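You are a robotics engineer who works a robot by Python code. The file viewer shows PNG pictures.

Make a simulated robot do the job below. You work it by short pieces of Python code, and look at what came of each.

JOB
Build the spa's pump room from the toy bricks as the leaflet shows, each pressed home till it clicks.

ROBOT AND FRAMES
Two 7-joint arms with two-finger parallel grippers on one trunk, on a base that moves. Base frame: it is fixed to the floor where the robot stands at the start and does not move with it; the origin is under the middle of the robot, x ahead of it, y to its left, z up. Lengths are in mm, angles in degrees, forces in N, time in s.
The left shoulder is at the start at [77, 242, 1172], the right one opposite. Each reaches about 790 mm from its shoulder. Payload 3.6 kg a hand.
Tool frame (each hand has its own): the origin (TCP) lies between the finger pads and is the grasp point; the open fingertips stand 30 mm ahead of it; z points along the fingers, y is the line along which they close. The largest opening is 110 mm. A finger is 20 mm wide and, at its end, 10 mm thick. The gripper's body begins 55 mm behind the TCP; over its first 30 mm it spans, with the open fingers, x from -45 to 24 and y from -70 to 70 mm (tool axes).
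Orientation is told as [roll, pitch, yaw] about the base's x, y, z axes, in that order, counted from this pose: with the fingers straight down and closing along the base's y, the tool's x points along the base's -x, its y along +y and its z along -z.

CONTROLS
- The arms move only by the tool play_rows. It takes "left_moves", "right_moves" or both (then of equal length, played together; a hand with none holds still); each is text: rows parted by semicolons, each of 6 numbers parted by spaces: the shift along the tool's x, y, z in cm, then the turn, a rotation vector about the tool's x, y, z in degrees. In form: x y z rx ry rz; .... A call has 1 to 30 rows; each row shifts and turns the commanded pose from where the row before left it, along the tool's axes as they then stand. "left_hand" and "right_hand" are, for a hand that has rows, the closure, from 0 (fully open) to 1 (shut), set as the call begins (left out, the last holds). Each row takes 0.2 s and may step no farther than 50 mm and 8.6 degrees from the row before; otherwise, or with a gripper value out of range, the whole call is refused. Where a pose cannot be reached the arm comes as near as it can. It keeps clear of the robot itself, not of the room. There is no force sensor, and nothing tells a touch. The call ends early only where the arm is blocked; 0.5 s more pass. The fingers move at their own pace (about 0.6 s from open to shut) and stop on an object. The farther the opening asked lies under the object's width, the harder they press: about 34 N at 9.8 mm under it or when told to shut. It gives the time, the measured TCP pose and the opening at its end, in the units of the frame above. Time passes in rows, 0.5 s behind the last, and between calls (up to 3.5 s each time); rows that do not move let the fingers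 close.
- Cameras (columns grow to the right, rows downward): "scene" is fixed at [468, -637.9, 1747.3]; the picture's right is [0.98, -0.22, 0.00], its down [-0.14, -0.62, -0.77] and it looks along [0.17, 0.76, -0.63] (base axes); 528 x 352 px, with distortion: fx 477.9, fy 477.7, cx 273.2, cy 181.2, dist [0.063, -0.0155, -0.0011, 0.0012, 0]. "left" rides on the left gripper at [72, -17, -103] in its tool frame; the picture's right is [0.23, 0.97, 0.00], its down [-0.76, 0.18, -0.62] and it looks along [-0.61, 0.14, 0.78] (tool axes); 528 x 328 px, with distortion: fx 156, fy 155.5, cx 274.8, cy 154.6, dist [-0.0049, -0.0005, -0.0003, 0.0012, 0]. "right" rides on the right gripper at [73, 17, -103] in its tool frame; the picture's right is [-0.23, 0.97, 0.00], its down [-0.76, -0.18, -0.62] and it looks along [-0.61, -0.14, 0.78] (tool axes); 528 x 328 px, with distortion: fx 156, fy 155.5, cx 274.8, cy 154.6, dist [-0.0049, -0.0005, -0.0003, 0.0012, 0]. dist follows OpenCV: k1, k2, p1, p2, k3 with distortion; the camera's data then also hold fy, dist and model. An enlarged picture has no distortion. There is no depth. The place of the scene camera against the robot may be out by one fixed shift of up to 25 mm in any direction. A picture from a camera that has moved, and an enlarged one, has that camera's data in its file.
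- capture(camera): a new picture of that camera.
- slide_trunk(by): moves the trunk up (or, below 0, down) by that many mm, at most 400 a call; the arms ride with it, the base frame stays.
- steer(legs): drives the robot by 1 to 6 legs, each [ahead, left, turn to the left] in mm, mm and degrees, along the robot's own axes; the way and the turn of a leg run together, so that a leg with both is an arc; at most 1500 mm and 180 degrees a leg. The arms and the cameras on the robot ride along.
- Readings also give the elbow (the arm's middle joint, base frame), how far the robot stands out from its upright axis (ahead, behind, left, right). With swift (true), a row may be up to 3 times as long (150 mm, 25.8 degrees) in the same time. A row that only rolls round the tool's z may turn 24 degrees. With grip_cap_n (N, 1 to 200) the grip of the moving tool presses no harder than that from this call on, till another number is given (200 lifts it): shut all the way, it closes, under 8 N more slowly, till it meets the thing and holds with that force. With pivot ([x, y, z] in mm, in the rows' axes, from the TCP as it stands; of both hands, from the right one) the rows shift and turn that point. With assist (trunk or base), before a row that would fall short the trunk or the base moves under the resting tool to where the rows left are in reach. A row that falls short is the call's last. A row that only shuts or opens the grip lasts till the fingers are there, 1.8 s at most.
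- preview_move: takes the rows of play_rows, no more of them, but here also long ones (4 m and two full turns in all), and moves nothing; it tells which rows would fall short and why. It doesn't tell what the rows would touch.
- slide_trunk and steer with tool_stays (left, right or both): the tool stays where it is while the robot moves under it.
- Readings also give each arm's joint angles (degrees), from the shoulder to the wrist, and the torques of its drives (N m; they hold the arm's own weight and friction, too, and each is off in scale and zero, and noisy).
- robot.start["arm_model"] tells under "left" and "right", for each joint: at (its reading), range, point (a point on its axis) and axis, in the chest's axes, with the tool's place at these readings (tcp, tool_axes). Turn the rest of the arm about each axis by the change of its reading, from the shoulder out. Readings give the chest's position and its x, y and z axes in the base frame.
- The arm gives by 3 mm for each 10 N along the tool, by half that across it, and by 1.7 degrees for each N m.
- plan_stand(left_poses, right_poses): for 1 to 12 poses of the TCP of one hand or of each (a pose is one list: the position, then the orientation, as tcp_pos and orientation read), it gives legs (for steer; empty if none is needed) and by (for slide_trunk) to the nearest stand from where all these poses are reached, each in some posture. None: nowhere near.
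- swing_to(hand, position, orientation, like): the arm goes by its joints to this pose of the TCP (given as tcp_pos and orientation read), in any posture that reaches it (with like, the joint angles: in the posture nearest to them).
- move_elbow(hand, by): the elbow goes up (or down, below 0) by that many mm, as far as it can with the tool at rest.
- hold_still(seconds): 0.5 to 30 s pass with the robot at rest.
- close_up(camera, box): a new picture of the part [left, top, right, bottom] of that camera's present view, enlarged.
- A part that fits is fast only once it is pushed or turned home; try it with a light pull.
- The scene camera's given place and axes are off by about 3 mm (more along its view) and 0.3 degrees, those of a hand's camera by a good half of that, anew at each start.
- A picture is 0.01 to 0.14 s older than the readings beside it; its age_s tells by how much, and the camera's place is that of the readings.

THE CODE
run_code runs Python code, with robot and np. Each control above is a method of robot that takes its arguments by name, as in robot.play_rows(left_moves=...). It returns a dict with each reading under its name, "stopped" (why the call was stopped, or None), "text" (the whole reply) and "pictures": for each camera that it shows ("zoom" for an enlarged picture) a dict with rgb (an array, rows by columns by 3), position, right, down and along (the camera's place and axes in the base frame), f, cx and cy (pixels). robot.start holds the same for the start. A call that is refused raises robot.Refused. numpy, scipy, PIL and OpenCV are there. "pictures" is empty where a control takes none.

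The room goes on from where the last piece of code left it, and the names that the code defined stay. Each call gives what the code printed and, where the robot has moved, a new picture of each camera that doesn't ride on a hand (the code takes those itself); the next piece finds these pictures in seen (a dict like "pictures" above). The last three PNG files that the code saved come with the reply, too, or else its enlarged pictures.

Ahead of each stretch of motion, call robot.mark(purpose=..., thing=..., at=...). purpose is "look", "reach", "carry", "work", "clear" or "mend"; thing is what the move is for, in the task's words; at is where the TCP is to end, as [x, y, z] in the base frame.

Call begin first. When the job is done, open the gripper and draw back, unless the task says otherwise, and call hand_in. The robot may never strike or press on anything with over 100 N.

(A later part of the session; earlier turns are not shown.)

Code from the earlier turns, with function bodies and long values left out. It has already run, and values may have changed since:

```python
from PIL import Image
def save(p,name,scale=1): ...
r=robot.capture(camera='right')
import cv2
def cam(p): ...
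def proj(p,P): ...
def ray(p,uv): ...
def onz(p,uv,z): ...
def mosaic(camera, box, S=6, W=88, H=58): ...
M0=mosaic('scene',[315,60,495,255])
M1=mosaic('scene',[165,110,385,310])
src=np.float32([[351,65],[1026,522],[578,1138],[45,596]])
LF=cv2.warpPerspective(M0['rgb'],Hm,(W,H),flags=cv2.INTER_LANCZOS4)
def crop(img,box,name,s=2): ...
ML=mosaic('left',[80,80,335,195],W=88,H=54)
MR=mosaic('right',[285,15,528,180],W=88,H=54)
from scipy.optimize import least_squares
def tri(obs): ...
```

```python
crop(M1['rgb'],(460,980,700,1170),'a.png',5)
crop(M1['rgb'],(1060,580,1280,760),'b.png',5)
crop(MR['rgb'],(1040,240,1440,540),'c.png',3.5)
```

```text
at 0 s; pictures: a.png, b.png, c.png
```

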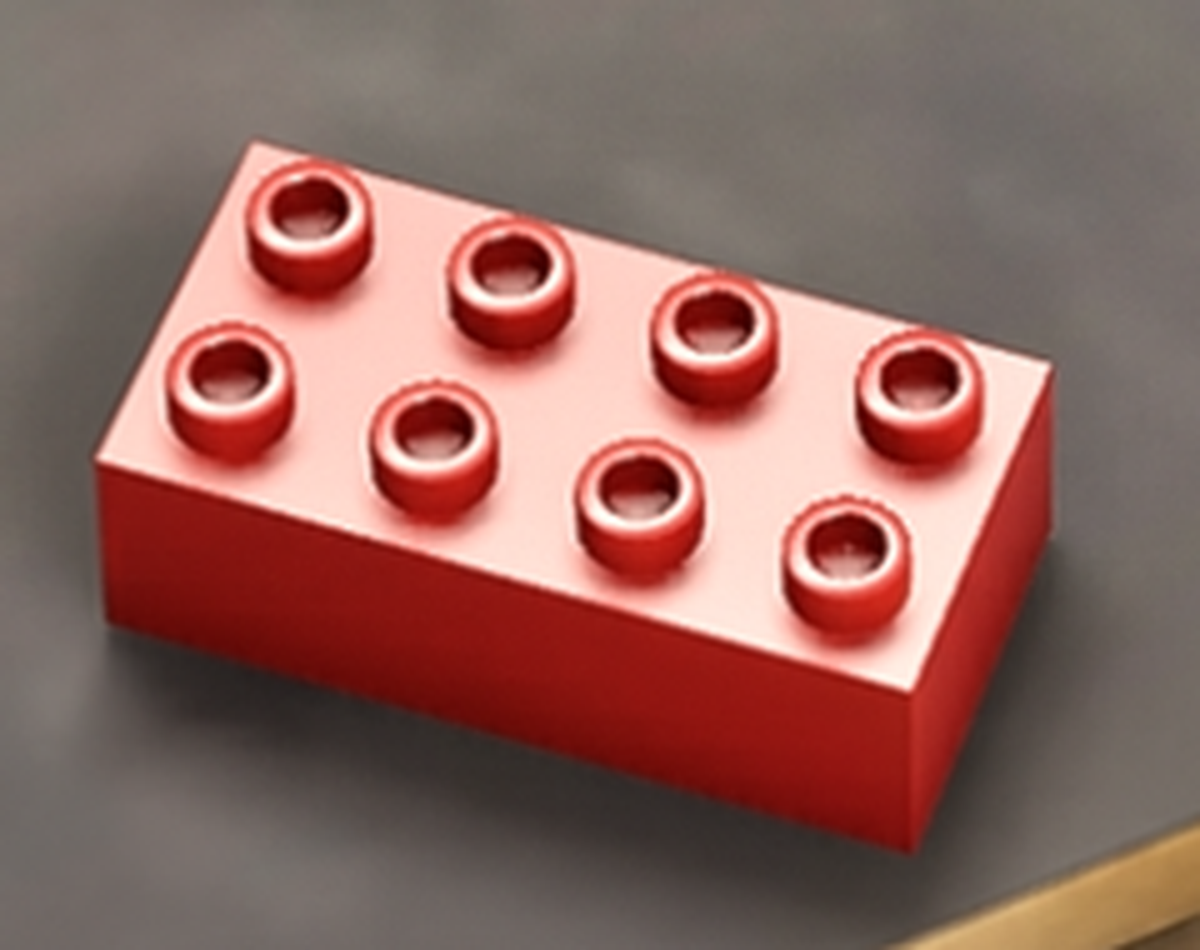

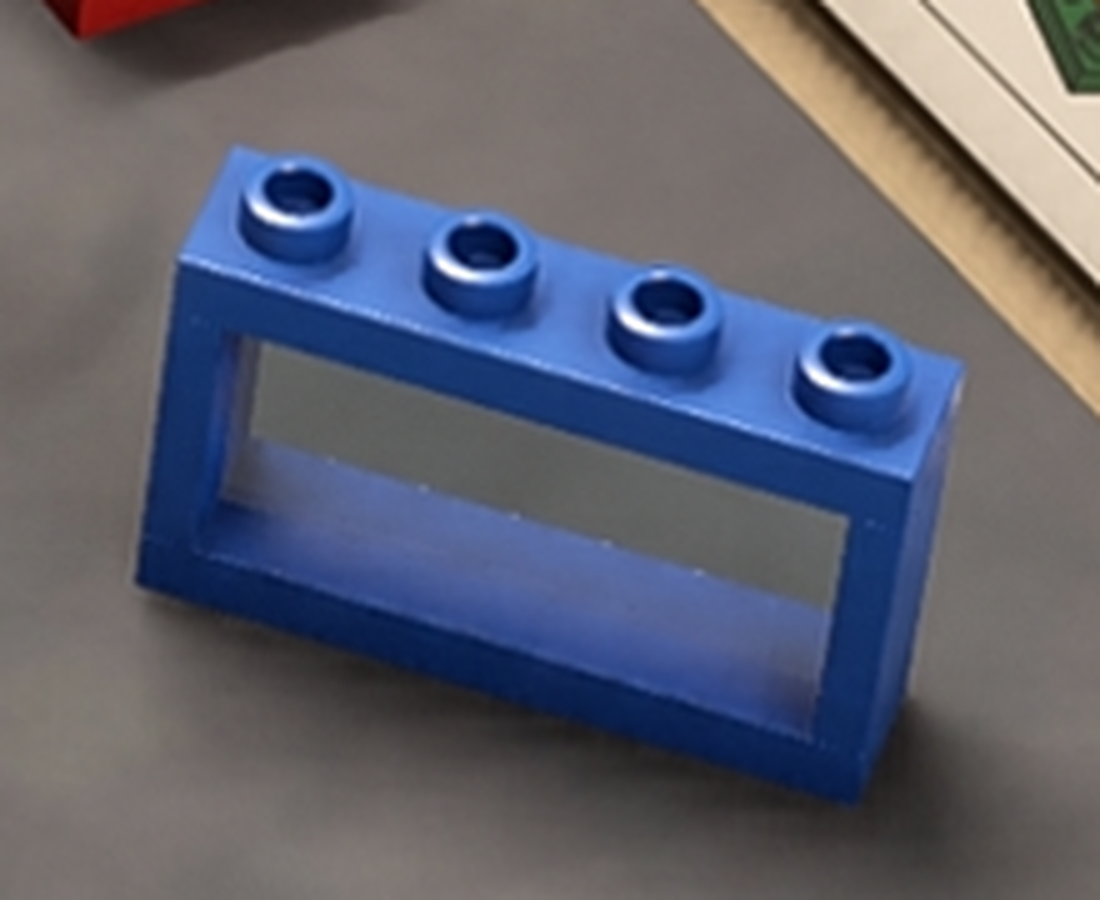

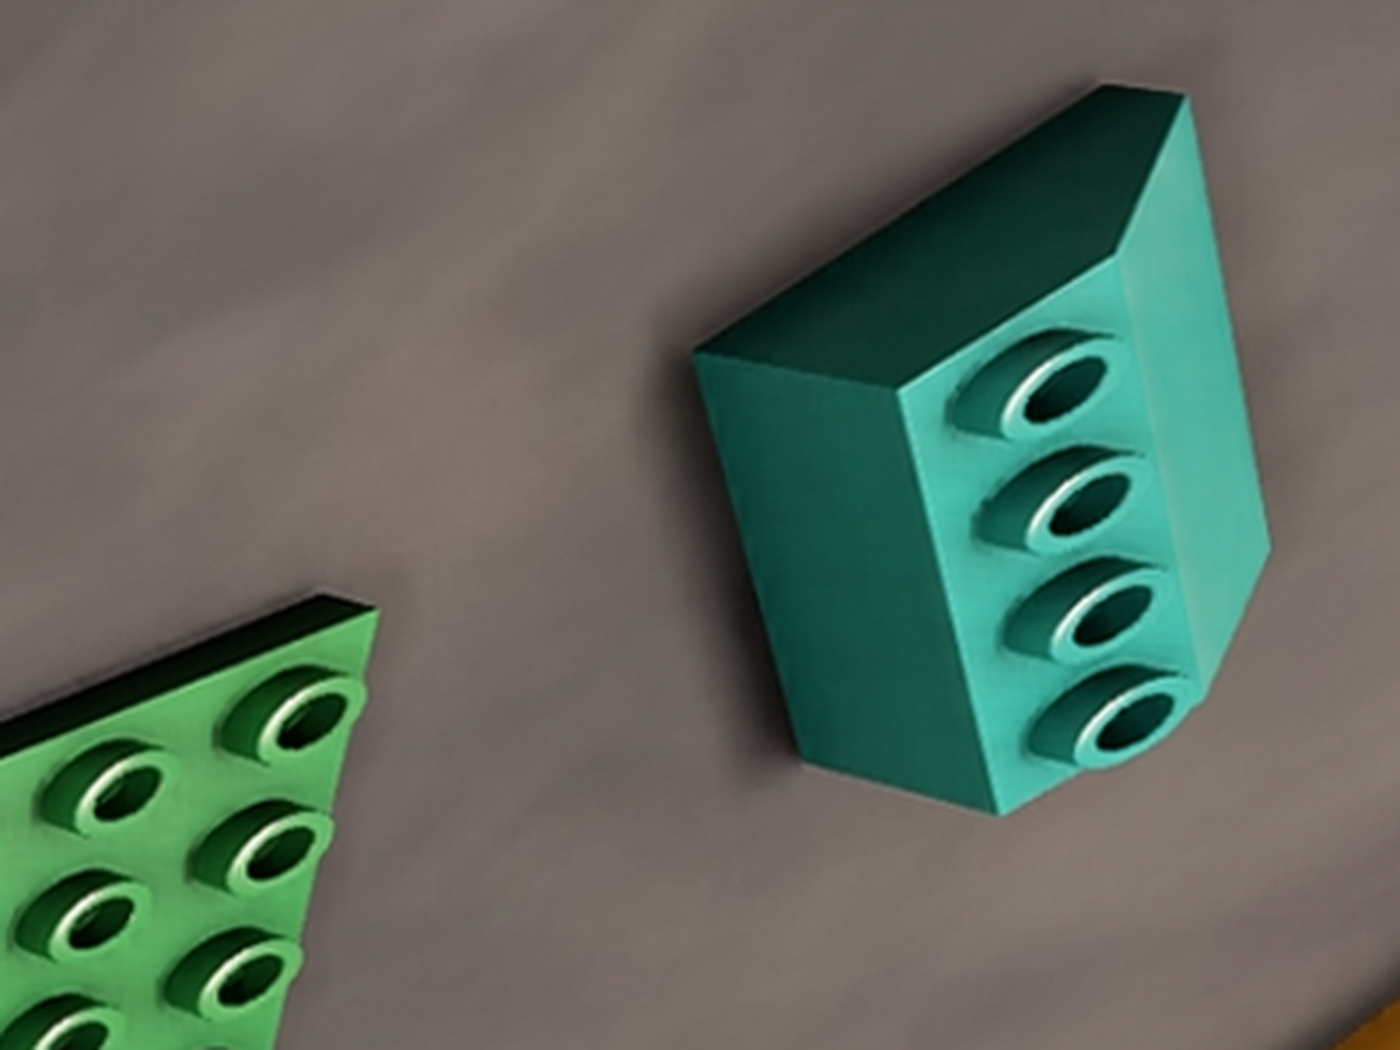

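```python
from scipy.spatial.transform import Rotation as Rot
from scipy.spatial import ConvexHull
from scipy.ndimage import map_coordinates, gaussian_filter
import copy
G=dict(p=16.0,gap=0.2,hb=19.2,hp=6.4,hs=4.5,ro=4.7,ri=2.8,lip=6.4,hbase=6.4)
def Rz(a): return Rot.from_euler('z',a,degrees=True).as_matrix()
class Piece:
    def __init__(s,name,kind,nx,ny):
        s.name,s.kind,s.nx,s.ny=name,kind,nx,ny; s.t=np.zeros(3); s.R=np.eye(3)
    @property
    def h(s): return {'brick':G['hb'],'slope':G['hb'],'round':G['hb'],'plate':G['hp'],'base':G['hbase'],'window':2*G['hb']}[s.kind]
    @property
    def yaw(s): return np.degrees(np.arctan2(s.R[1,0],s.R[0,0]))
    def studs(s):
        p=G['p']
        js=[0] if s.kind=='slope' else range(s.ny)   # slope: studs on -y side, slope toward +y
        return np.array([[(i-(s.nx-1)/2)*p,(j-(s.ny-1)/2)*p,s.h] for i in range(s.nx) for j in js])
    def poly(s):
        a=s.nx*G['p']/2-G['gap']/2;b=s.ny*G['p']/2-G['gap']/2;h=s.h
        if s.kind=='slope': prof=[(-b,0),(b,0),(b,G['lip']),(0,h),(-b,h)]
        else: prof=[(-b,0),(b,0),(b,h),(-b,h)]
        n=len(prof);E=[];N=[];D=[]
        for k in range(n):
            p0,p1=np.array(prof[k]),np.array(prof[(k+1)%n]);d=p1-p0;nn=np.array([0,d[1],-d[0]]);nn/=np.linalg.norm(nn);N.append(nn);D.append(nn[1:]@p0)
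        N+= [np.array([1.,0,0]),np.array([-1.,0,0])];D+=[a,a]
        for k in range(n):
            p0,p1=prof[k],prof[(k+1)%n]
            E.append((np.array([-a,*p0]),np.array([a,*p0]),k,(k-1)%n))
            E.append((np.array([a,*p0]),np.array([a,*p1]),k,n))
            E.append((np.array([-a,*p0]),np.array([-a,*p1]),k,n+1))
        return E,np.array(N),np.array(D)
    def samples(s,C,holes=True,step=2.0,fix=None):
        # C camera position (world). local points, tangents, type
        c=s.R.T@(C-s.t);P=[];T=[];K=[]
        if s.kind!='round':
            E,N,D=s.poly();fr=(N@c-D)>0
            for ei,(a,b,f1,f2) in enumerate(E):
                if not(fr[f1] or fr[f2]):continue
                L=np.linalg.norm(b-a) if fix is None else fix[ei]
                n=max(2,int(L/step))
                for u in (np.arange(n)+.5)/n*0.9+0.05: P.append(a+(b-a)*u);T.append((b-a)/np.linalg.norm(b-a));K.append(0 if max(a[2],b[2])>0 else 2)
        else:
            r=G['p']/2-G['gap']/2;az=np.arctan2(c[1],c[0]);dl=np.arccos(min(1,r/np.hypot(c[0],c[1])))
            for th in np.linspace(0,2*np.pi,24,endpoint=False): P.append([r*np.cos(th),r*np.sin(th),s.h]);T.append([-np.sin(th),np.cos(th),0]);K.append(0)
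            for th in az+np.linspace(-dl,dl,12)*.9: P.append([r*np.cos(th),r*np.sin(th),0]);T.append([-np.sin(th),np.cos(th),0]);K.append(2)
            for th in (az-dl,az+dl):
                for z in np.linspace(1,s.h-1,10): P.append([r*np.cos(th),r*np.sin(th),z]);T.append([0,0,1]);K.append(0)
        if holes:
            for st in s.studs():
                for th in np.linspace(0,2*np.pi,10,endpoint=False):
                    P.append(st+[G['ri']*np.cos(th),G['ri']*np.sin(th),G['hs']]);T.append([-np.sin(th),np.cos(th),0]);K.append(1)
        return np.array(P,float),np.array(T,float),np.array(K)
    def hides(s,C,X,grow=0.0):
        # does piece block the segment X->C
        c=s.R.T@(C-s.t);x=(X-s.t)@s.R;d=c-x;L=np.linalg.norm(d,axis=1);d=d/L[:,None]
        out=np.zeros(len(X),bool)
        cyl=[(st[0],st[1],st[2],st[2]+G['hs'],G['ro']+0.3+grow) for st in s.studs()]
        if s.kind=='round': cyl.append((0,0,0,s.h,G['p']/2-0.3+grow))
        else:
            E,N,D=s.poly();num=(D+grow-0.05)[None]-x@N.T;den=d@N.T
            with np.errstate(divide='ignore',invalid='ignore'): t=num/den
            tin=np.where(den<0,t,-1e9).max(1);tout=np.where(den>0,t,1e9).min(1)
            out|=(tout>np.maximum(tin,0.0)+0.05)&(tin<L)
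        cy=np.array(cyl)
        ox=x[:,0,None]-cy[:,0];oy=x[:,1,None]-cy[:,1];A=(d[:,0]**2+d[:,1]**2)[:,None]+1e-12
        B=ox*d[:,0,None]+oy*d[:,1,None];Cc=ox*ox+oy*oy-cy[:,4]**2;disc=B*B-A*Cc;sq=np.sqrt(np.maximum(disc,0))
        t0=(-B-sq)/A;t1=(-B+sq)/A
        za=(cy[:,2]-x[:,2,None])/d[:,2,None];zb=(cy[:,3]-0.05-x[:,2,None])/d[:,2,None]
        t0=np.maximum(np.maximum(t0,np.minimum(za,zb)),0);t1=np.minimum(t1,np.maximum(za,zb))
        out|=((disc>0)&(t1>t0+0.02)).any(1)
        return out
def visible(pc,v,others,holes=True,step=2.0,mask=None):
    C=v['position'];P,T,K=pc.samples(C,holes,step)
    X=P@pc.R.T+pc.t
    ok=((X-C)@v['along'])>20
    ok&=~pc.hides(C,X)
    uv=proj(v,X);h,w=v['rgb'].shape[:2]
    ok&=(uv[:,0]>8)&(uv[:,0]<w-8)&(uv[:,1]>8)&(uv[:,1]<h-8)
    for o in others:
        if o is pc or not ok.any():continue
        # quick reject
        dd=pc.t-C;dd/=np.linalg.norm(dd)
        if np.linalg.norm(np.cross(o.t-C,dd))>(max(o.nx,o.ny)+max(pc.nx,pc.ny))*11+50:continue
        ok&=~o.hides(C,X)
    m=v.get('mask') if mask is None else mask
    if m is not None:
        ii=np.clip(uv[:,1].astype(int),0,h-1);jj=np.clip(uv[:,0].astype(int),0,w-1);ok&=~m[ii,jj]
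    return P[ok],T[ok],K[ok],np.where(ok)[0]
def match(v,X,Tw,rad):
    if '_f' not in v:
        v['_f']=gaussian_filter(v['rgb'].astype(np.float32),(0.7,0.7,0))
    im=v['_f'];uv=proj(v,X);t=proj(v,X+Tw*0.1)-uv;t/=np.linalg.norm(t,axis=1)[:,None]+1e-9;n=np.stack([-t[:,1],t[:,0]],1)
    ss=np.arange(-rad-1,rad+1.01,0.5)
    prof=0
    for k in (-1,0,1):
        q=uv[:,None]+n[:,None]*ss[None,:,None]+t[:,None]*k
        prof=prof+np.stack([map_coordinates(im[...,c],[q[...,1],q[...,0]],order=1,mode='nearest') for c in range(3)],-1)/3
    g=np.linalg.norm(prof[:,2:]-prof[:,:-2],axis=-1);s=ss[1:-1]
    pk=np.zeros_like(g);pk[:,1:-1]=np.where((g[:,1:-1]>=g[:,2:])&(g[:,1:-1]>=g[:,:-2]),g[:,1:-1],0)
    sc=np.sqrt(pk)*np.exp(-0.5*(s/(rad*0.8))**2);k=np.clip(sc.argmax(1),1,len(s)-2);i=np.arange(len(k))
    a,b,c=g[i,k-1],g[i,k],g[i,k+1];off=np.clip(0.5*(a-c)/(a-2*b+c-1e-9),-1,1)*0.5
    d=s[k]+off;w=np.clip((pk[i,k]-2.5)/10,0,1)
    return uv+n*d[:,None],n,w
def fitpiece(pc,views,others=(),dof='xyw',rads=(10,6,4,3,2.5),holes=True,verbose=False,prior=None):
    idx=['xyzuvw'.index(c) for c in dof]
    t00,R00=pc.t.copy(),pc.R.copy()
    for rad in rads:
        data=[]
        for v in views:
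            P,T,K,_=visible(pc,v,others,holes)
            if len(P)<5:continue
            q,n,w=match(v,P@pc.R.T+pc.t,T@pc.R.T,rad)
            w=w*np.array([1,0.6,0.6])[K]*v.get('w',1)
            data.append((v,P,q,n,w))
        if not data:return None
        t0,R0=pc.t.copy(),pc.R.copy()
        def pose(x):
            y=np.zeros(6);y[idx]=x;return t0+y[:3],Rot.from_rotvec(np.radians(y[3:])).as_matrix()@R0
        def res(x):
            t,R=pose(x)
            return np.concatenate([((proj(v,P@R.T+t)-q)*n).sum(1)*w for v,P,q,n,w in data]+[x*0.05])
        o=least_squares(res,np.zeros(len(idx)),loss='cauchy',f_scale=max(0.5,rad/5))
        pc.t,pc.R=pose(o.x)
    out=[]
    for v,P,q,n,w in data:
        e=((proj(v,P@pc.R.T+pc.t)-q)*n).sum(1);g=w>0.1*v.get('w',1)
        out.append((int(g.sum()),round(float(np.median(np.abs(e[g]))),2) if g.any() else None,round(float(np.mean(g&(np.abs(e)<1.2))),2)))
    return out
def overlay(v,pcs,name=None,others=None,box=None,s=1,col=(255,0,255)):
    im=v['rgb'];l,t=0,0
    if box is not None: l,t,r,b=[int(q) for q in box];l=max(l,0);t=max(t,0);im=im[t:b,l:r]
    im=cv2.resize(im,None,fx=s,fy=s,interpolation=cv2.INTER_CUBIC).copy()
    for pc in pcs:
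        P,T,K,_=visible(pc,v,pcs if others is None else others)
        if len(P)==0:continue
        for u in proj(v,P@pc.R.T+pc.t):
            cv2.circle(im,(int(round(((u[0]-l+.5)*s-.5)*8)),int(round(((u[1]-t+.5)*s-.5)*8))),8,col,-1,cv2.LINE_AA,3)
    if name: Image.fromarray(im).save(name)
    return im
def corr(v,x):
    u={k:v[k] for k in v};R=Rot.from_rotvec(np.radians(x[3:6])).as_matrix()
    u['position']=v['position']+x[:3]
    for k in('right','down','along'):u[k]=R@v[k]
    return u
ZM=868.5
xs=np.array([-5.5,-12.4,0,0,0,0.])
S1=corr(M1,xs)
PC={}
def add(name,kind,nx,ny,uvs,v=S1,ax=None,side=None):
    pc=Piece(name,kind,nx,ny);X=onz(v,uvs,ZM+pc.h+G['hs']);c=X.mean(0)
    if len(X)==4: d=(X[1]-X[0])+(X[3]-X[2])
    elif len(X)==2: d=X[1]-X[0]
    else: d=np.array([1,0,0])
    pc.R=Rz(np.degrees(np.arctan2(d[1],d[0])));pc.t=np.array([c[0],c[1],ZM])
    if kind=='slope': pc.t+=pc.R@[0,8,0]
    PC[name]=pc
add('base','base',10,8,[(326,448),(599,357),(425,591),(711,489)])
add('redA','brick',4,2,[(521,1021),(643,1056),(506,1055),(629,1089)])
add('redB','brick',4,2,[(858,880),(866,976),(900,879),(908,975)])
add('redC','brick',4,2,[(1029,471),(1086,535),(1059,463),(1116,527)])
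add('redD','brick',4,2,[(739,241),(750,299),(770,240),(781,298)])
add('yelA','brick',2,2,[(1069,832),(1107,847),(1051,858),(1090,874)])
add('yelB','brick',2,2,[(599,250),(618,268),(572,260),(589,277)])
add('yelC','brick',2,2,[(692,195),(721,189),(702,214),(731,208)])
add('whA','brick',2,2,[(365,773),(403,778),(351,801),(389,807)])
add('whB','brick',2,2,[(962,683),(984,709),(931,698),(953,723)])
add('whC','brick',2,2,[(186,262),(218,262),(183,282),(215,281)])
add('whD','brick',2,2,[(1035,134),(1071,143),(1029,169),(1065,178)],v=ML)
add('lb','brick',2,2,[(115,328),(143,338),(97,346),(125,356)])
add('y6A','brick',6,2,[(350,183),(494,211),(337,200),(482,229)])
add('y6B','brick',6,2,[(719,580),(746,709),(755,577),(784,706)])
add('grA','plate',8,2,[(456,883),(704,784),(474,910),(723,809)])
add('grB','plate',8,2,[(777,363),(901,495),(805,355),(930,487)])
add('win','window',4,1,[(1119,620),(1231,651)])
add('rnd','round',1,1,[(527,118)])
add('tlA','slope',4,2,[(258,382),(331,334)])
add('tlB','slope',4,2,[(714,88),(643,61)])
for n,pc in PC.items():
    if n!='whD': r=fitpiece(pc,[S1],PC.values(),rads=(4,3,2.5))
    print(n,pc.t,round(pc.yaw,1),r)
overlay(S1,list(PC.values()),'a.png')
overlay(ML,list(PC.values()),'b.png')
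overlay(MR,list(PC.values()),'c.png')
```

```text
base [624.94 369.34 868.5 ] 15.5 [(1183, 0.49, 0.81)]
redA [582.42  16.54 868.5 ] -31.7 [(236, 0.2, 0.98)]
redB [711.71  51.72 868.5 ] -102.4 [(238, 0.23, 0.98)]
redC [867.42 278.63 868.5 ] -77.4 [(231, 0.18, 1.0)]
redD [771.93 482.21 868.5 ] -96.6 [(234, 0.17, 0.98)]
yelA [799.13  72.06 868.5 ] -43.5 [(150, 0.22, 1.0)]
yelB [691.2  504.95 868.5 ] -70.1 [(146, 0.19, 1.0)]
yelC [762.52 546.03 868.5 ] 7.9 [(137, 0.15, 0.99)]
whA [530.13 166.52 868.5 ] -26.8 [(150, 0.2, 0.98)]
whB [776.7  163.25 868.5 ] -72.5 [(140, 0.1, 0.93)]
whC [495.19 540.52 868.5 ] -11.4 [(145, 0.21, 0.97)]
whD [449.93 427.1  868.5 ] 88.5 [(145, 0.21, 0.97)]
lb [450.92 491.72 868.5 ] -37.2 [(144, 0.15, 0.97)]
y6A [610.54 575.96 868.5 ] -31.2 [(305, 0.32, 0.99)]
y6B [700.83 218.81 868.5 ] -95.7 [(325, 0.25, 0.99)]
grA [611.42 129.05 868.5 ] 15.9 [(378, 0.35, 0.85)]
grB [788.5  368.07 868.5 ] -74.0 [(383, 0.24, 1.0)]
win [871.32 163.52 868.5 ] -37.2 [(194, 0.28, 0.97)]
rnd [681.92 643.67 868.5 ] -11.1 [(61, 0.18, 1.0)]
tlA [528.01 466.54 868.5 ] 36.2 [(213, 0.23, 0.99)]
tlB [766.32 664.45 868.5 ] 130.8 [(208, 0.31, 1.0)]
at 0 s; pictures: a.png, b.png, c.png
```

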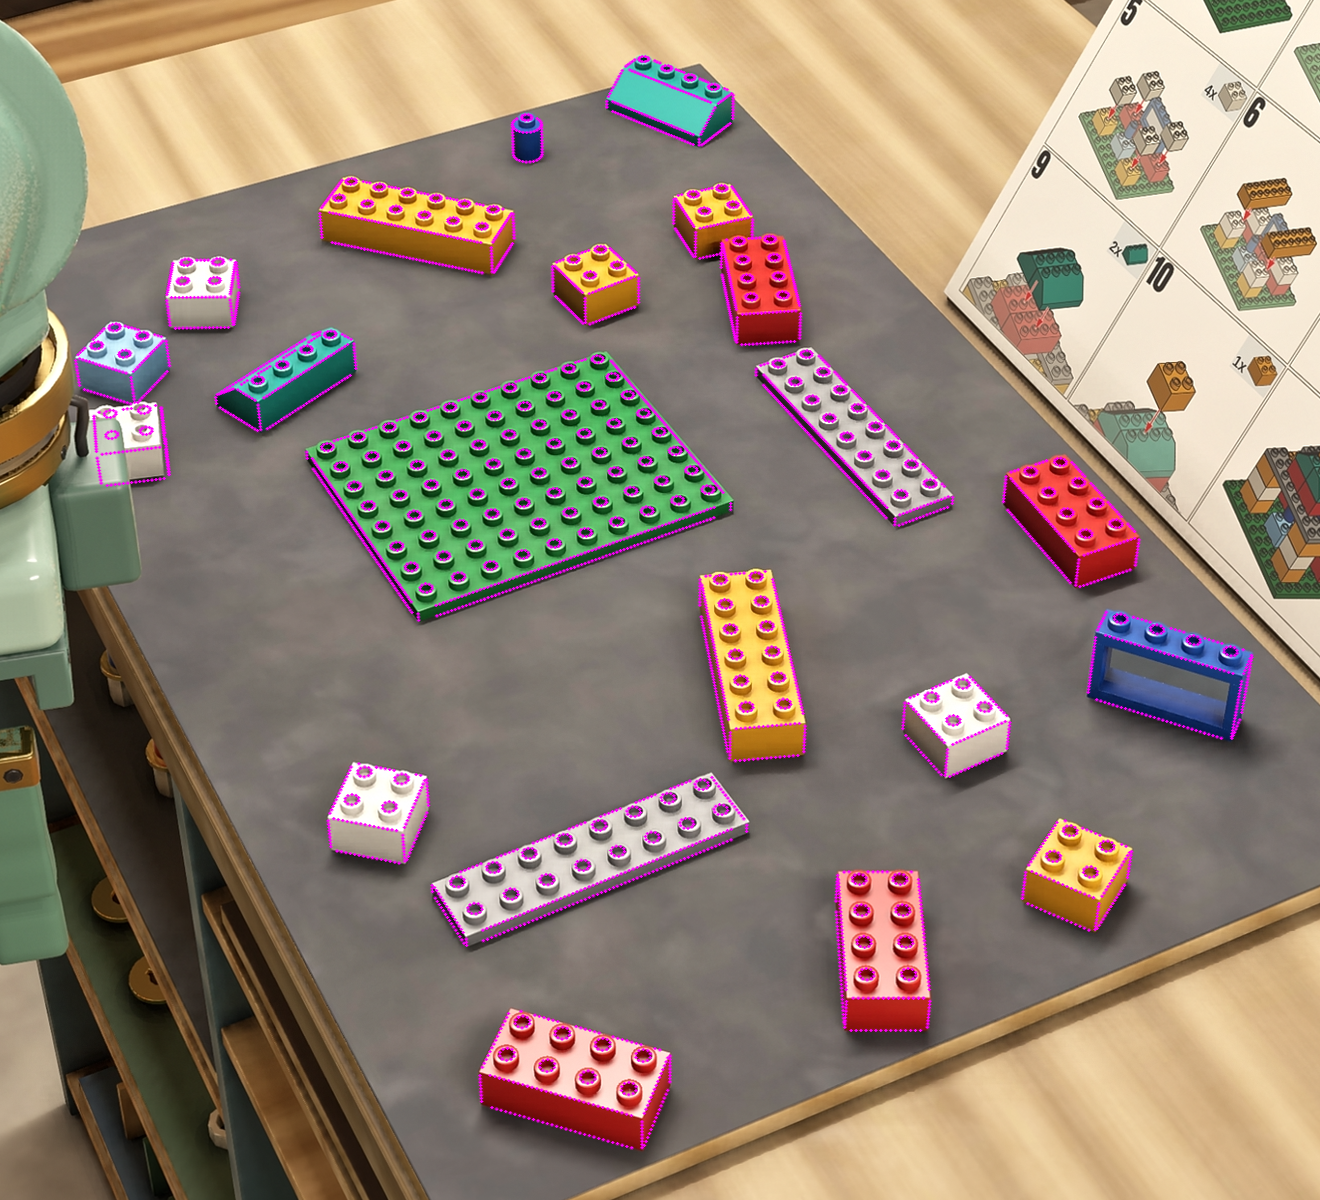

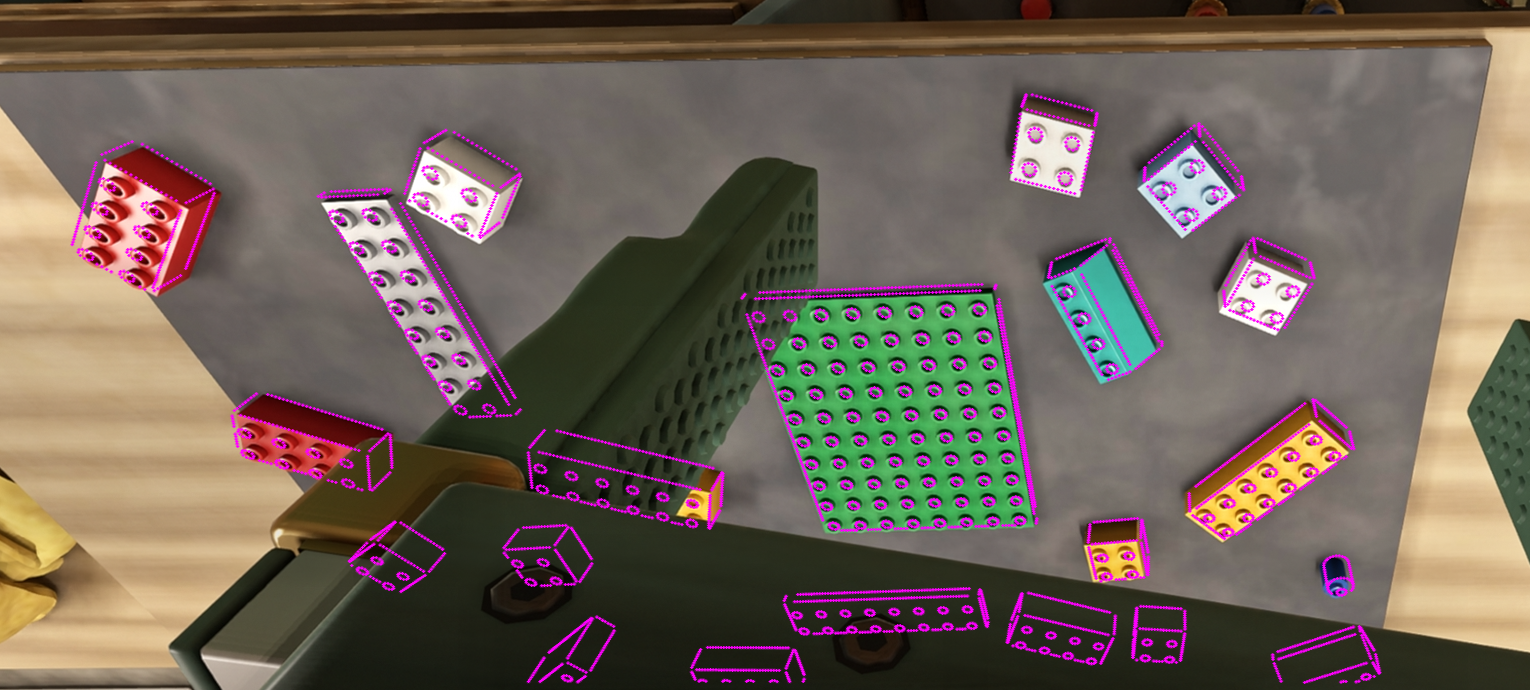

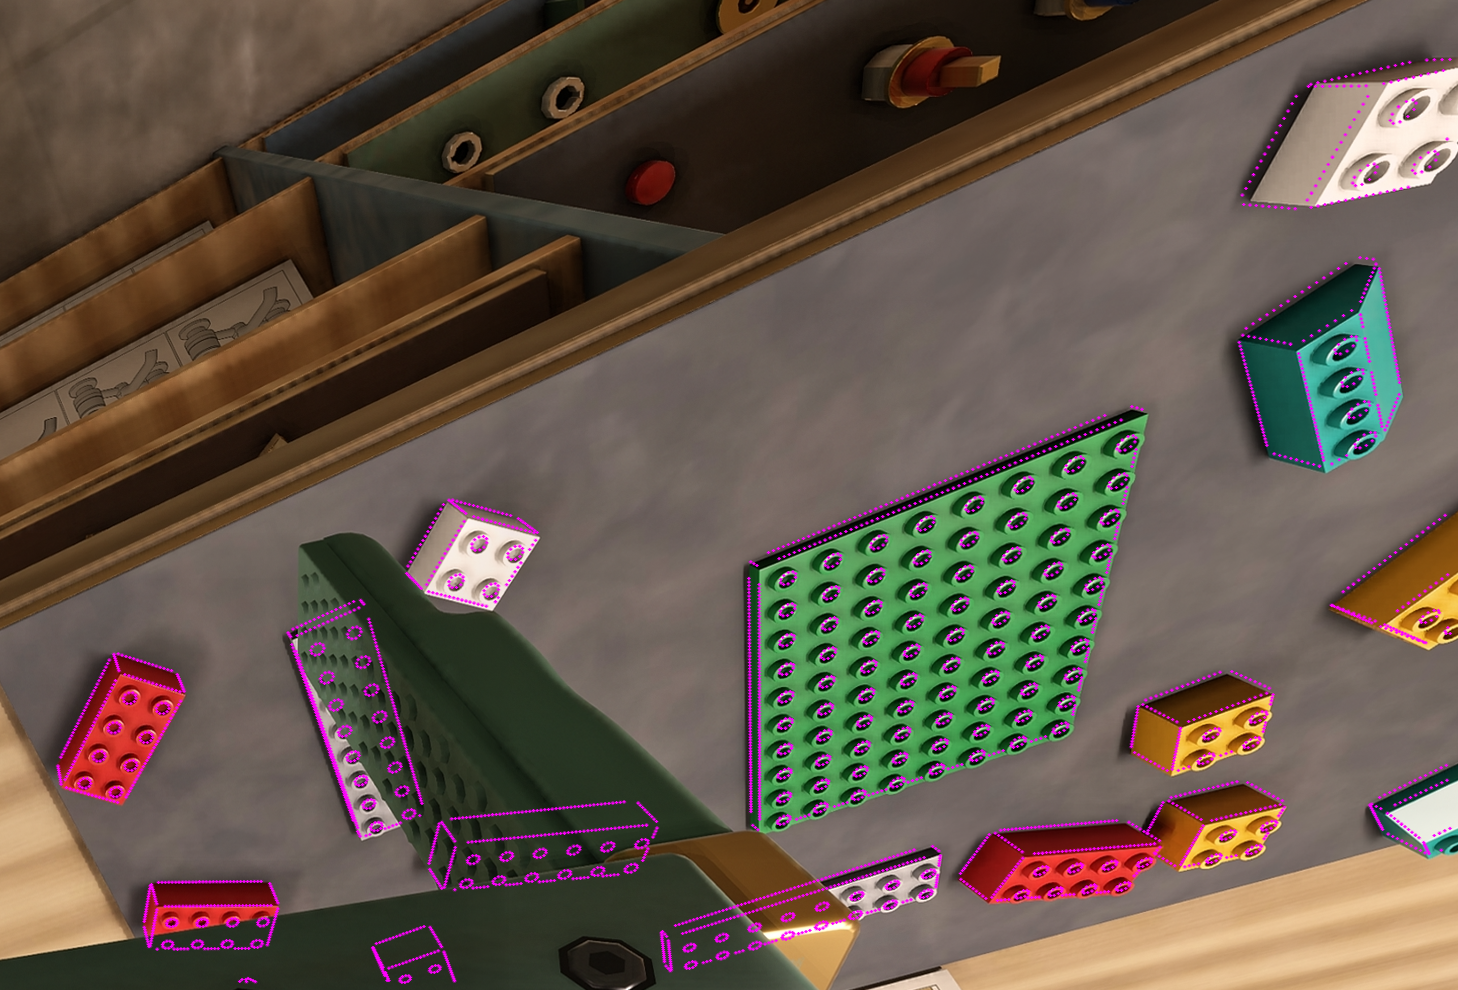

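```python
def polymask(v,polys):
    m=np.zeros(v['rgb'].shape[:2],np.uint8)
    for q in polys: cv2.fillPoly(m,[np.int32(q)],1)
    return cv2.dilate(m,np.ones((11,11),np.uint8))>0
ML['mask']=polymask(ML,[[(820,165),(760,155),(690,235),(620,238),(420,445),(360,438),(170,650),(170,690),(1530,690),(1530,650),(680,515),(820,285)]])
MR['mask']=polymask(MR,[[(298,545),(350,530),(440,610),(500,610),(700,830),(760,830),(860,920),(830,990),(0,990),(0,958),(440,888),(298,670)]])
M1['mask']=polymask(M1,[[(0,20),(90,170),(75,340),(80,400),(130,425),(142,580),(70,600),(70,960),(0,960)]])
def sampG(pc,C,idx,keys):
    E=pc.poly()[0] if pc.kind!='round' else []
    fix=[np.linalg.norm(b-a) for a,b,_,_ in E]
    P0=pc.samples(C,fix=fix)[0];J=[]
    for k in keys:
        G[k]+=0.001;P1=pc.samples(C,fix=fix)[0];G[k]-=0.001
        J.append((P1-P0)[idx]/0.001 if len(P1)==len(P0) else np.zeros((len(idx),3)))
    return np.stack(J,-1)
raw=[M1,ML,MR];XC=np.zeros((3,6));XC[0]=xs
sig=np.array([[15,15,15,.3,.3,.3],[1.7,1.7,1.7,.2,.2,.2],[1.7,1.7,1.7,.2,.2,.2]])
keys=['gap','hb','hp','hs','ri','lip','hbase']
names=list(PC)
import time
for rad in (8,6,4,3,2.5,2.5):
    t_=time.time()
    V=[corr(v,x) for v,x in zip(raw,XC)];data=[]
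    for vi,v in enumerate(V):
        for pi,n in enumerate(names):
            pc=PC[n];P,T,K,idx=visible(pc,v,PC.values())
            if len(P)<15:continue
            q,nn,w=match(v,P@pc.R.T+pc.t,T@pc.R.T,rad);w=w*np.array([1,.5,.6])[K]
            data.append((vi,pi,P,sampG(pc,v['position'],idx,keys),q,nn,w))
        raw[vi]['_f']=v['_f']
    x0=np.concatenate([XC.ravel(),[ZM],np.zeros(len(keys))]+[[PC[n].t[0],PC[n].t[1],PC[n].yaw] for n in names])
    o_=19+len(keys)
    def res(x):
        xc=x[:18].reshape(3,6);Vv=[corr(v,c) for v,c in zip(raw,xc)];g=x[19:o_];pp=x[o_:].reshape(-1,3);r=[]
        for vi,pi,P,J,q,nn,w in data:
            X=(P+J@g)@Rz(pp[pi,2]).T+[pp[pi,0],pp[pi,1],x[18]]
            r.append(((proj(Vv[vi],X)-q)*nn).sum(1)*w)
        return np.concatenate(r+[(xc/sig).ravel()*0.5])
    o=least_squares(res,x0,loss='cauchy',f_scale=max(.6,rad/4),max_nfev=12,x_scale='jac');x=o.x
    XC=x[:18].reshape(3,6).copy();ZM=x[18]
    for k,d in zip(keys,x[19:o_]):G[k]+=d
    for n,pp in zip(names,x[o_:].reshape(-1,3)):PC[n].t=np.array([pp[0],pp[1],ZM]);PC[n].R=Rz(pp[2])
    print(rad,np.median(abs(o.fun)),ZM,{k:round(G[k],2) for k in keys},time.time()-t_)
print(XC)
for n,pc in PC.items():print(n,pc.t,round(pc.yaw,1))
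V=[corr(v,x) for v,x in zip(raw,XC)]
overlay(V[1],list(PC.values()),'b.png');overlay(V[2],list(PC.values()),'c.png')
```

```text
8 0.32006109973467467 869.7011792014478 {'gap': np.float64(0.27), 'hb': np.float64(19.16), 'hp': np.float64(6.26), 'hs': np.float64(3.89), 'ri': np.float64(3.06), 'lip': np.float64(6.76), 'hbase': np.float64(6.23)} 15.052751779556274
6 0.19707580867516386 871.4482387620377 {'gap': np.float64(0.43), 'hb': np.float64(18.95), 'hp': np.float64(6.12), 'hs': np.float64(3.96), 'ri': np.float64(3.0), 'lip': np.float64(6.67), 'hbase': np.float64(6.13)} 13.679394483566284
4 0.09589019820672917 871.28167031597 {'gap': np.float64(0.5), 'hb': np.float64(18.86), 'hp': np.float64(6.03), 'hs': np.float64(4.16), 'ri': np.float64(2.86), 'lip': np.float64(6.69), 'hbase': np.float64(6.07)} 9.089786529541016
3 0.0906605891498578 871.2817073984367 {'gap': np.float64(0.5), 'hb': np.float64(18.86), 'hp': np.float64(6.03), 'hs': np.float64(4.16), 'ri': np.float64(2.86), 'lip': np.float64(6.69), 'hbase': np.float64(6.07)} 8.720101594924927
2.5 0.09052745597804346 871.281749978416 {'gap': np.float64(0.5), 'hb': np.float64(18.86), 'hp': np.float64(6.03), 'hs': np.float64(4.16), 'ri': np.float64(2.86), 'lip': np.float64(6.69), 'hbase': np.float64(6.07)} 9.000277042388916
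2.5 0.08743232291689751 871.4317342373474 {'gap': np.float64(0.49), 'hb': np.float64(18.86), 'hp': np.float64(6.02), 'hs': np.float64(4.18), 'ri': np.float64(2.85), 'lip': np.float64(6.69), 'hbase': np.float64(6.05)} 11.201939821243286
[[ -3.54  -6.15 -11.14   0.18   0.07  -0.04]
 [ -1.16  -0.36   1.27  -0.16  -0.03  -0.18]
 [  1.28   0.44  -1.02  -0.11  -0.02   0.04]]
base [625.18 366.12 871.43] 15.5
redA [582.19  16.23 871.43] -31.9
redB [709.82  50.94 871.43] -102.5
redC [863.77 275.17 871.43] -77.7
redD [769.99 477.26 871.43] -96.7
yelA [796.    70.8  871.43] -43.5
yelB [690.25 499.77 871.43] -70.1
yelC [760.75 540.38 871.43] 7.8
whA [530.84 164.85 871.43] -26.5
whB [774.05 161.05 871.43] -72.6
whC [496.68 535.54 871.43] -11.5
whD [449.8  425.29 871.43] 88.2
lb [452.92 487.09 871.43] -37.0
y6A [610.64 570.55 871.43] -31.4
y6B [699.36 216.37 871.43] -95.8
grA [611.53 127.81 871.43] 15.8
grB [786.08 364.31 871.43] -74.2
win [867.28 161.18 871.43] -37.5
rnd [681.29 637.5  871.43] -3.3
tlA [529.08 462.01 871.43] 36.3
tlB [764.55 657.64 871.43] 130.4
at 0 s; pictures: b.png, c.png
```

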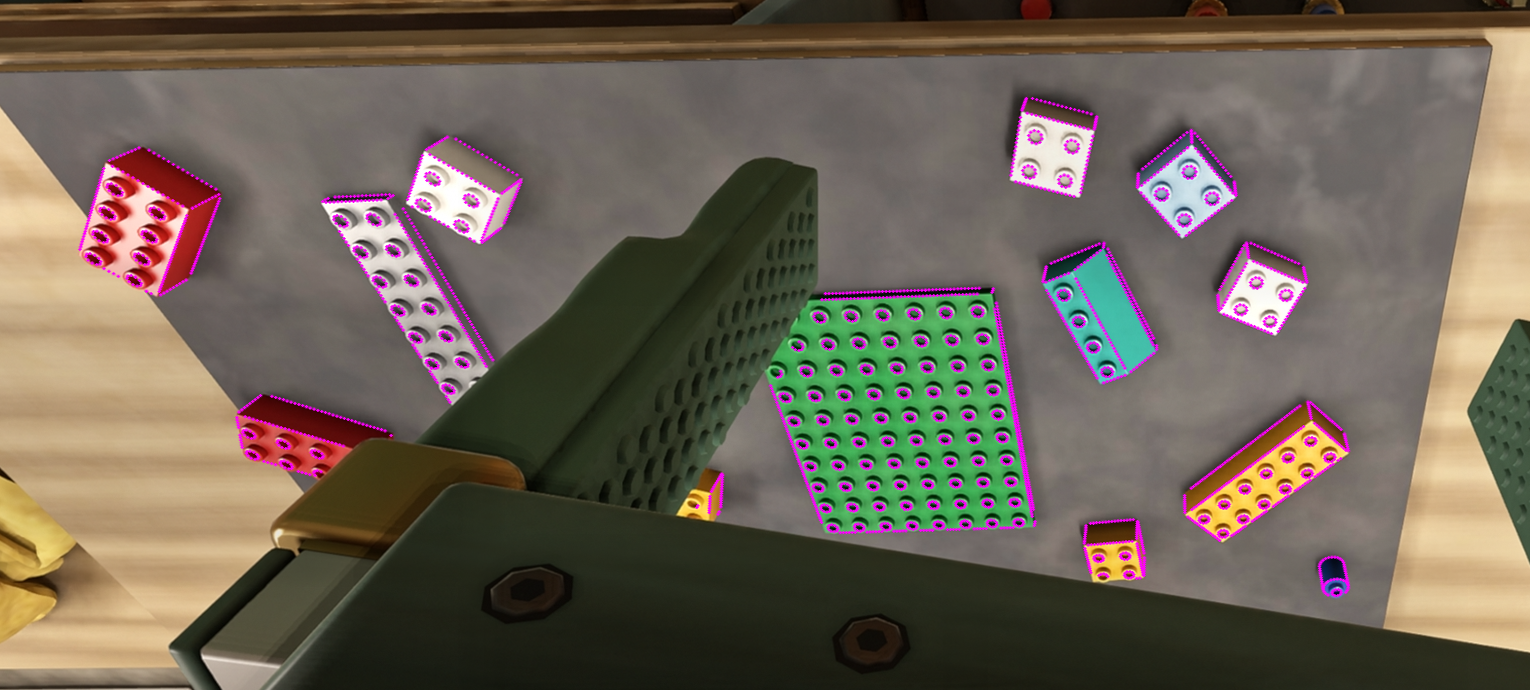

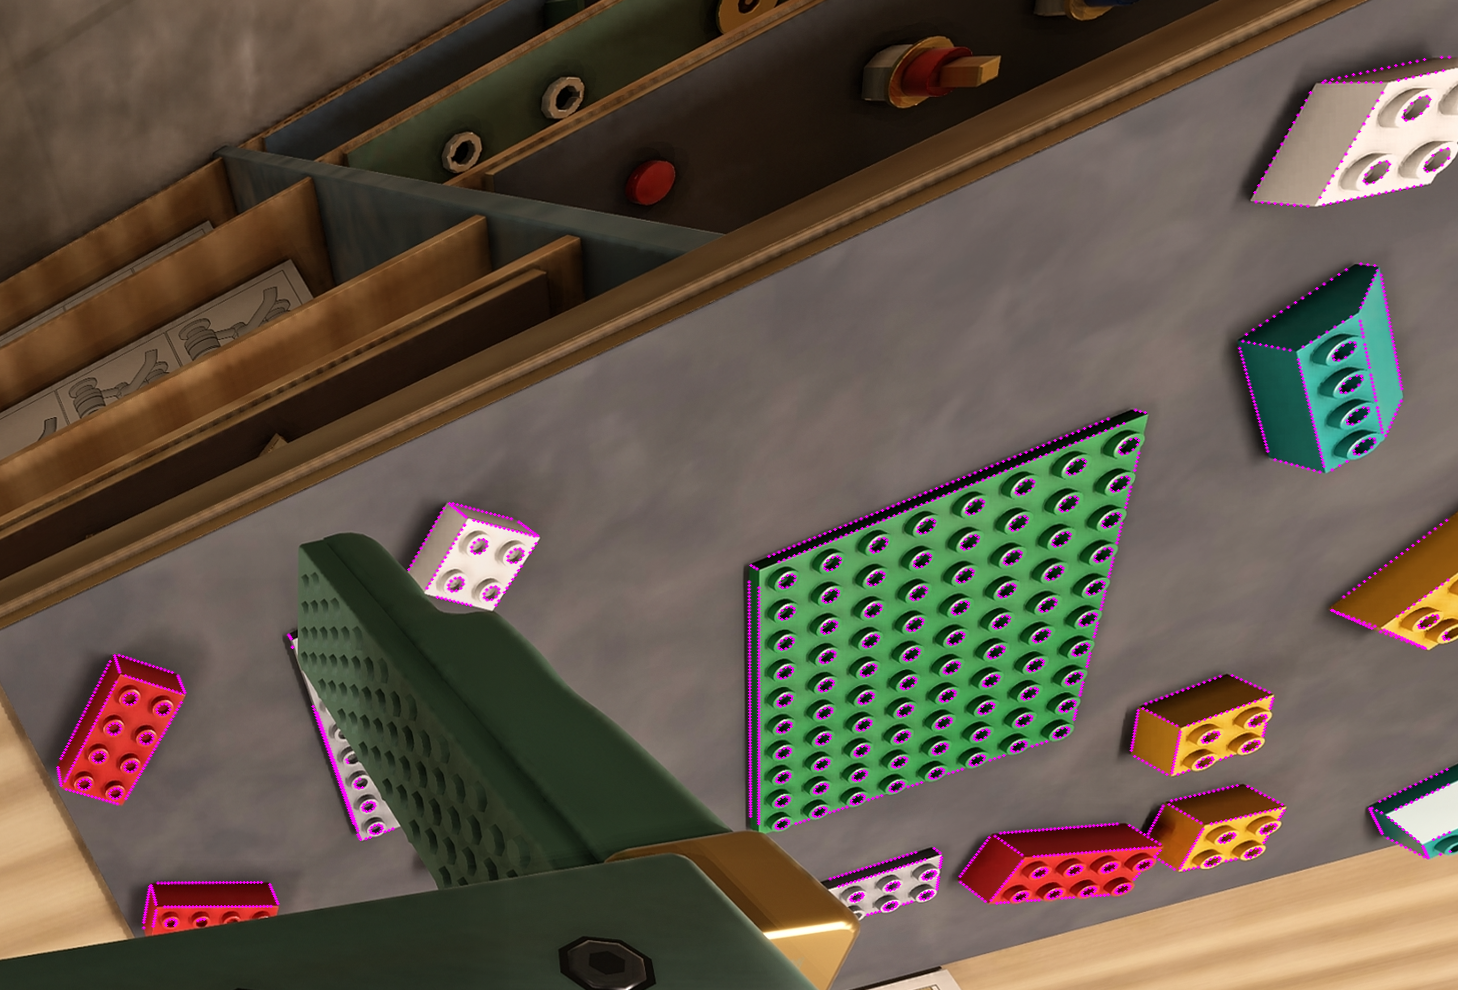

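```python
S1,VL,VR=V
XS=XC[0].copy()
def uvf(X): return np.atleast_2d(X)@Rz(15.5)
print('mat corners',uvf(onz(VL,[(1490,46),(0,72)],ZM)),uvf(onz(S1,[(700,65),(1320,886),(572,1200)],ZM)))
print('table edge',uvf(onz(VL,[(1490,27),(0,45)],ZM-6)))
S0=corr(M0,XS)
b=onz(S0,[(578,1138),(45,596)],ZM-6);print('leaflet bottom',b,uvf(b))
d=ray(S0,src);s=np.linalg.solve(np.stack([d[1],-d[2],d[3]],1),d[0]);Pq=np.array([d[0],d[1]*s[0],d[2]*s[1],d[3]*s[2]])
k=(ZM-6-S0['position'][2])/Pq[3,2];LEAF=S0['position']+Pq*k;print(LEAF,uvf(LEAF))
Lp=[[*PC[n].t[:2],900,0,0,15] for n in ['base','redD','yelC','tlB','rnd','whD','lb','grB']]
Rp=[[*PC[n].t[:2],900,0,0,15] for n in ['base','redA','redB','redC','win','yelA','whA']]
for kw in [dict(left_poses=Lp,right_poses=Rp),dict(left_poses=Lp),dict(right_poses=Rp),dict(left_poses=Lp+Rp[1:5])]:
    try:
        r=robot.plan_stand(**kw);print(r['text'])
    except Exception as e:print(e)
```

```text
mat corners [[ 514.71  479.57  871.43]
 [ 498.01 -165.39  871.43]] [[ 952.43  466.41  871.43]
 [ 873.65 -188.88  871.43]
 [ 543.   -181.07  871.43]]
table edge [[ 508.64  480.13  865.43]
 [ 488.54 -163.43  865.43]]
leaflet bottom [[968.56  66.45 865.43]
 [866.15 470.93 865.43]] [[ 951.09 -194.81  865.43]
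 [ 960.5   222.34  865.43]]
[[1008.85  504.27 1127.69]
 [1111.78  100.5  1126.81]
 [ 969.07   67.17  864.55]
 [ 866.15  470.93  865.43]] [[1106.92  216.33 1127.69]
 [1098.2  -200.26 1126.81]
 [ 951.78 -194.25  864.55]
 [ 960.5   222.34  865.43]]
legs: None
by: None
legs: [[150.0, 375.0, 0.0], [0.0, 0.0, -30.0]]
by: 100.0
legs: [[150.0, 225.0, 0.0], [0.0, 0.0, 15.0]]
by: -200.0
legs: [[150.0, 225.0, 0.0], [0.0, 0.0, -60.0]]
by: -200.0
at 0 s; pictures: scene
```

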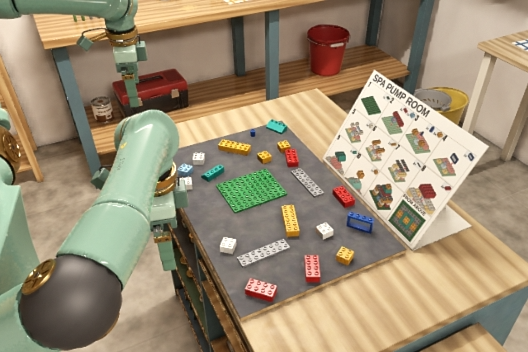

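```python
pr=robot.capture(camera='right')['pictures']['right'];pl=robot.capture(camera='left')['pictures']['left']
print(onz(pr,[(237,4),(237,0),(100,0),(400,0),(528,0),(0,0)],0))
print(onz(pl,[(237,0),(100,0),(0,0),(400,0)],0))
print('cabinet foot',uvf(onz(pl,[(175,56),(318,53)],0)),uvf(onz(pr,[(257,77),(328,40)],0)))
print('legs',uvf(onz(pl,[(160,26),(464,26)],0)),uvf(onz(pr,[(240,58)],0)))
print('side table',uvf(onz(pr,[(182,78),(230,138),(12,200)],865)))
save(robot.close_up(camera='right',box=[150,0,350,125])['pictures']['zoom'],'a.png',2)
save(robot.close_up(camera='scene',box=[0,100,300,352])['pictures']['zoom'],'b.png',2)
save(robot.close_up(camera='left',box=[0,0,400,120])['pictures']['zoom'],'c.png',2)
```

```text
[[  163.71  -198.56     0.  ]
 [  147.92  -192.39     0.  ]
 [  -38.55  -964.87     0.  ]
 [  359.53   719.44     0.  ]
 [  520.06  1447.03     0.  ]
 [ -185.8  -1544.75     0.  ]]
[[  196.72   189.83     0.  ]
 [  376.93  -608.3      0.  ]
 [  505.47 -1210.6      0.  ]
 [  -23.92  1128.31     0.  ]]
cabinet foot [[ 502.59 -360.03    0.  ]
 [ 527.53  643.76    0.  ]] [[ 490.42 -343.33    0.  ]
 [ 524.53  178.6     0.  ]]
legs [[ 336.75 -385.57    0.  ]
 [ 414.39 1558.93    0.  ]] [[ 332.87 -381.14    0.  ]]
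side table [[  293.25  -327.63   865.  ]
 [  474.07  -333.79   865.  ]
 [  272.46 -1352.72   865.  ]]
at 0 s; pictures: a.png, b.png, c.png
```

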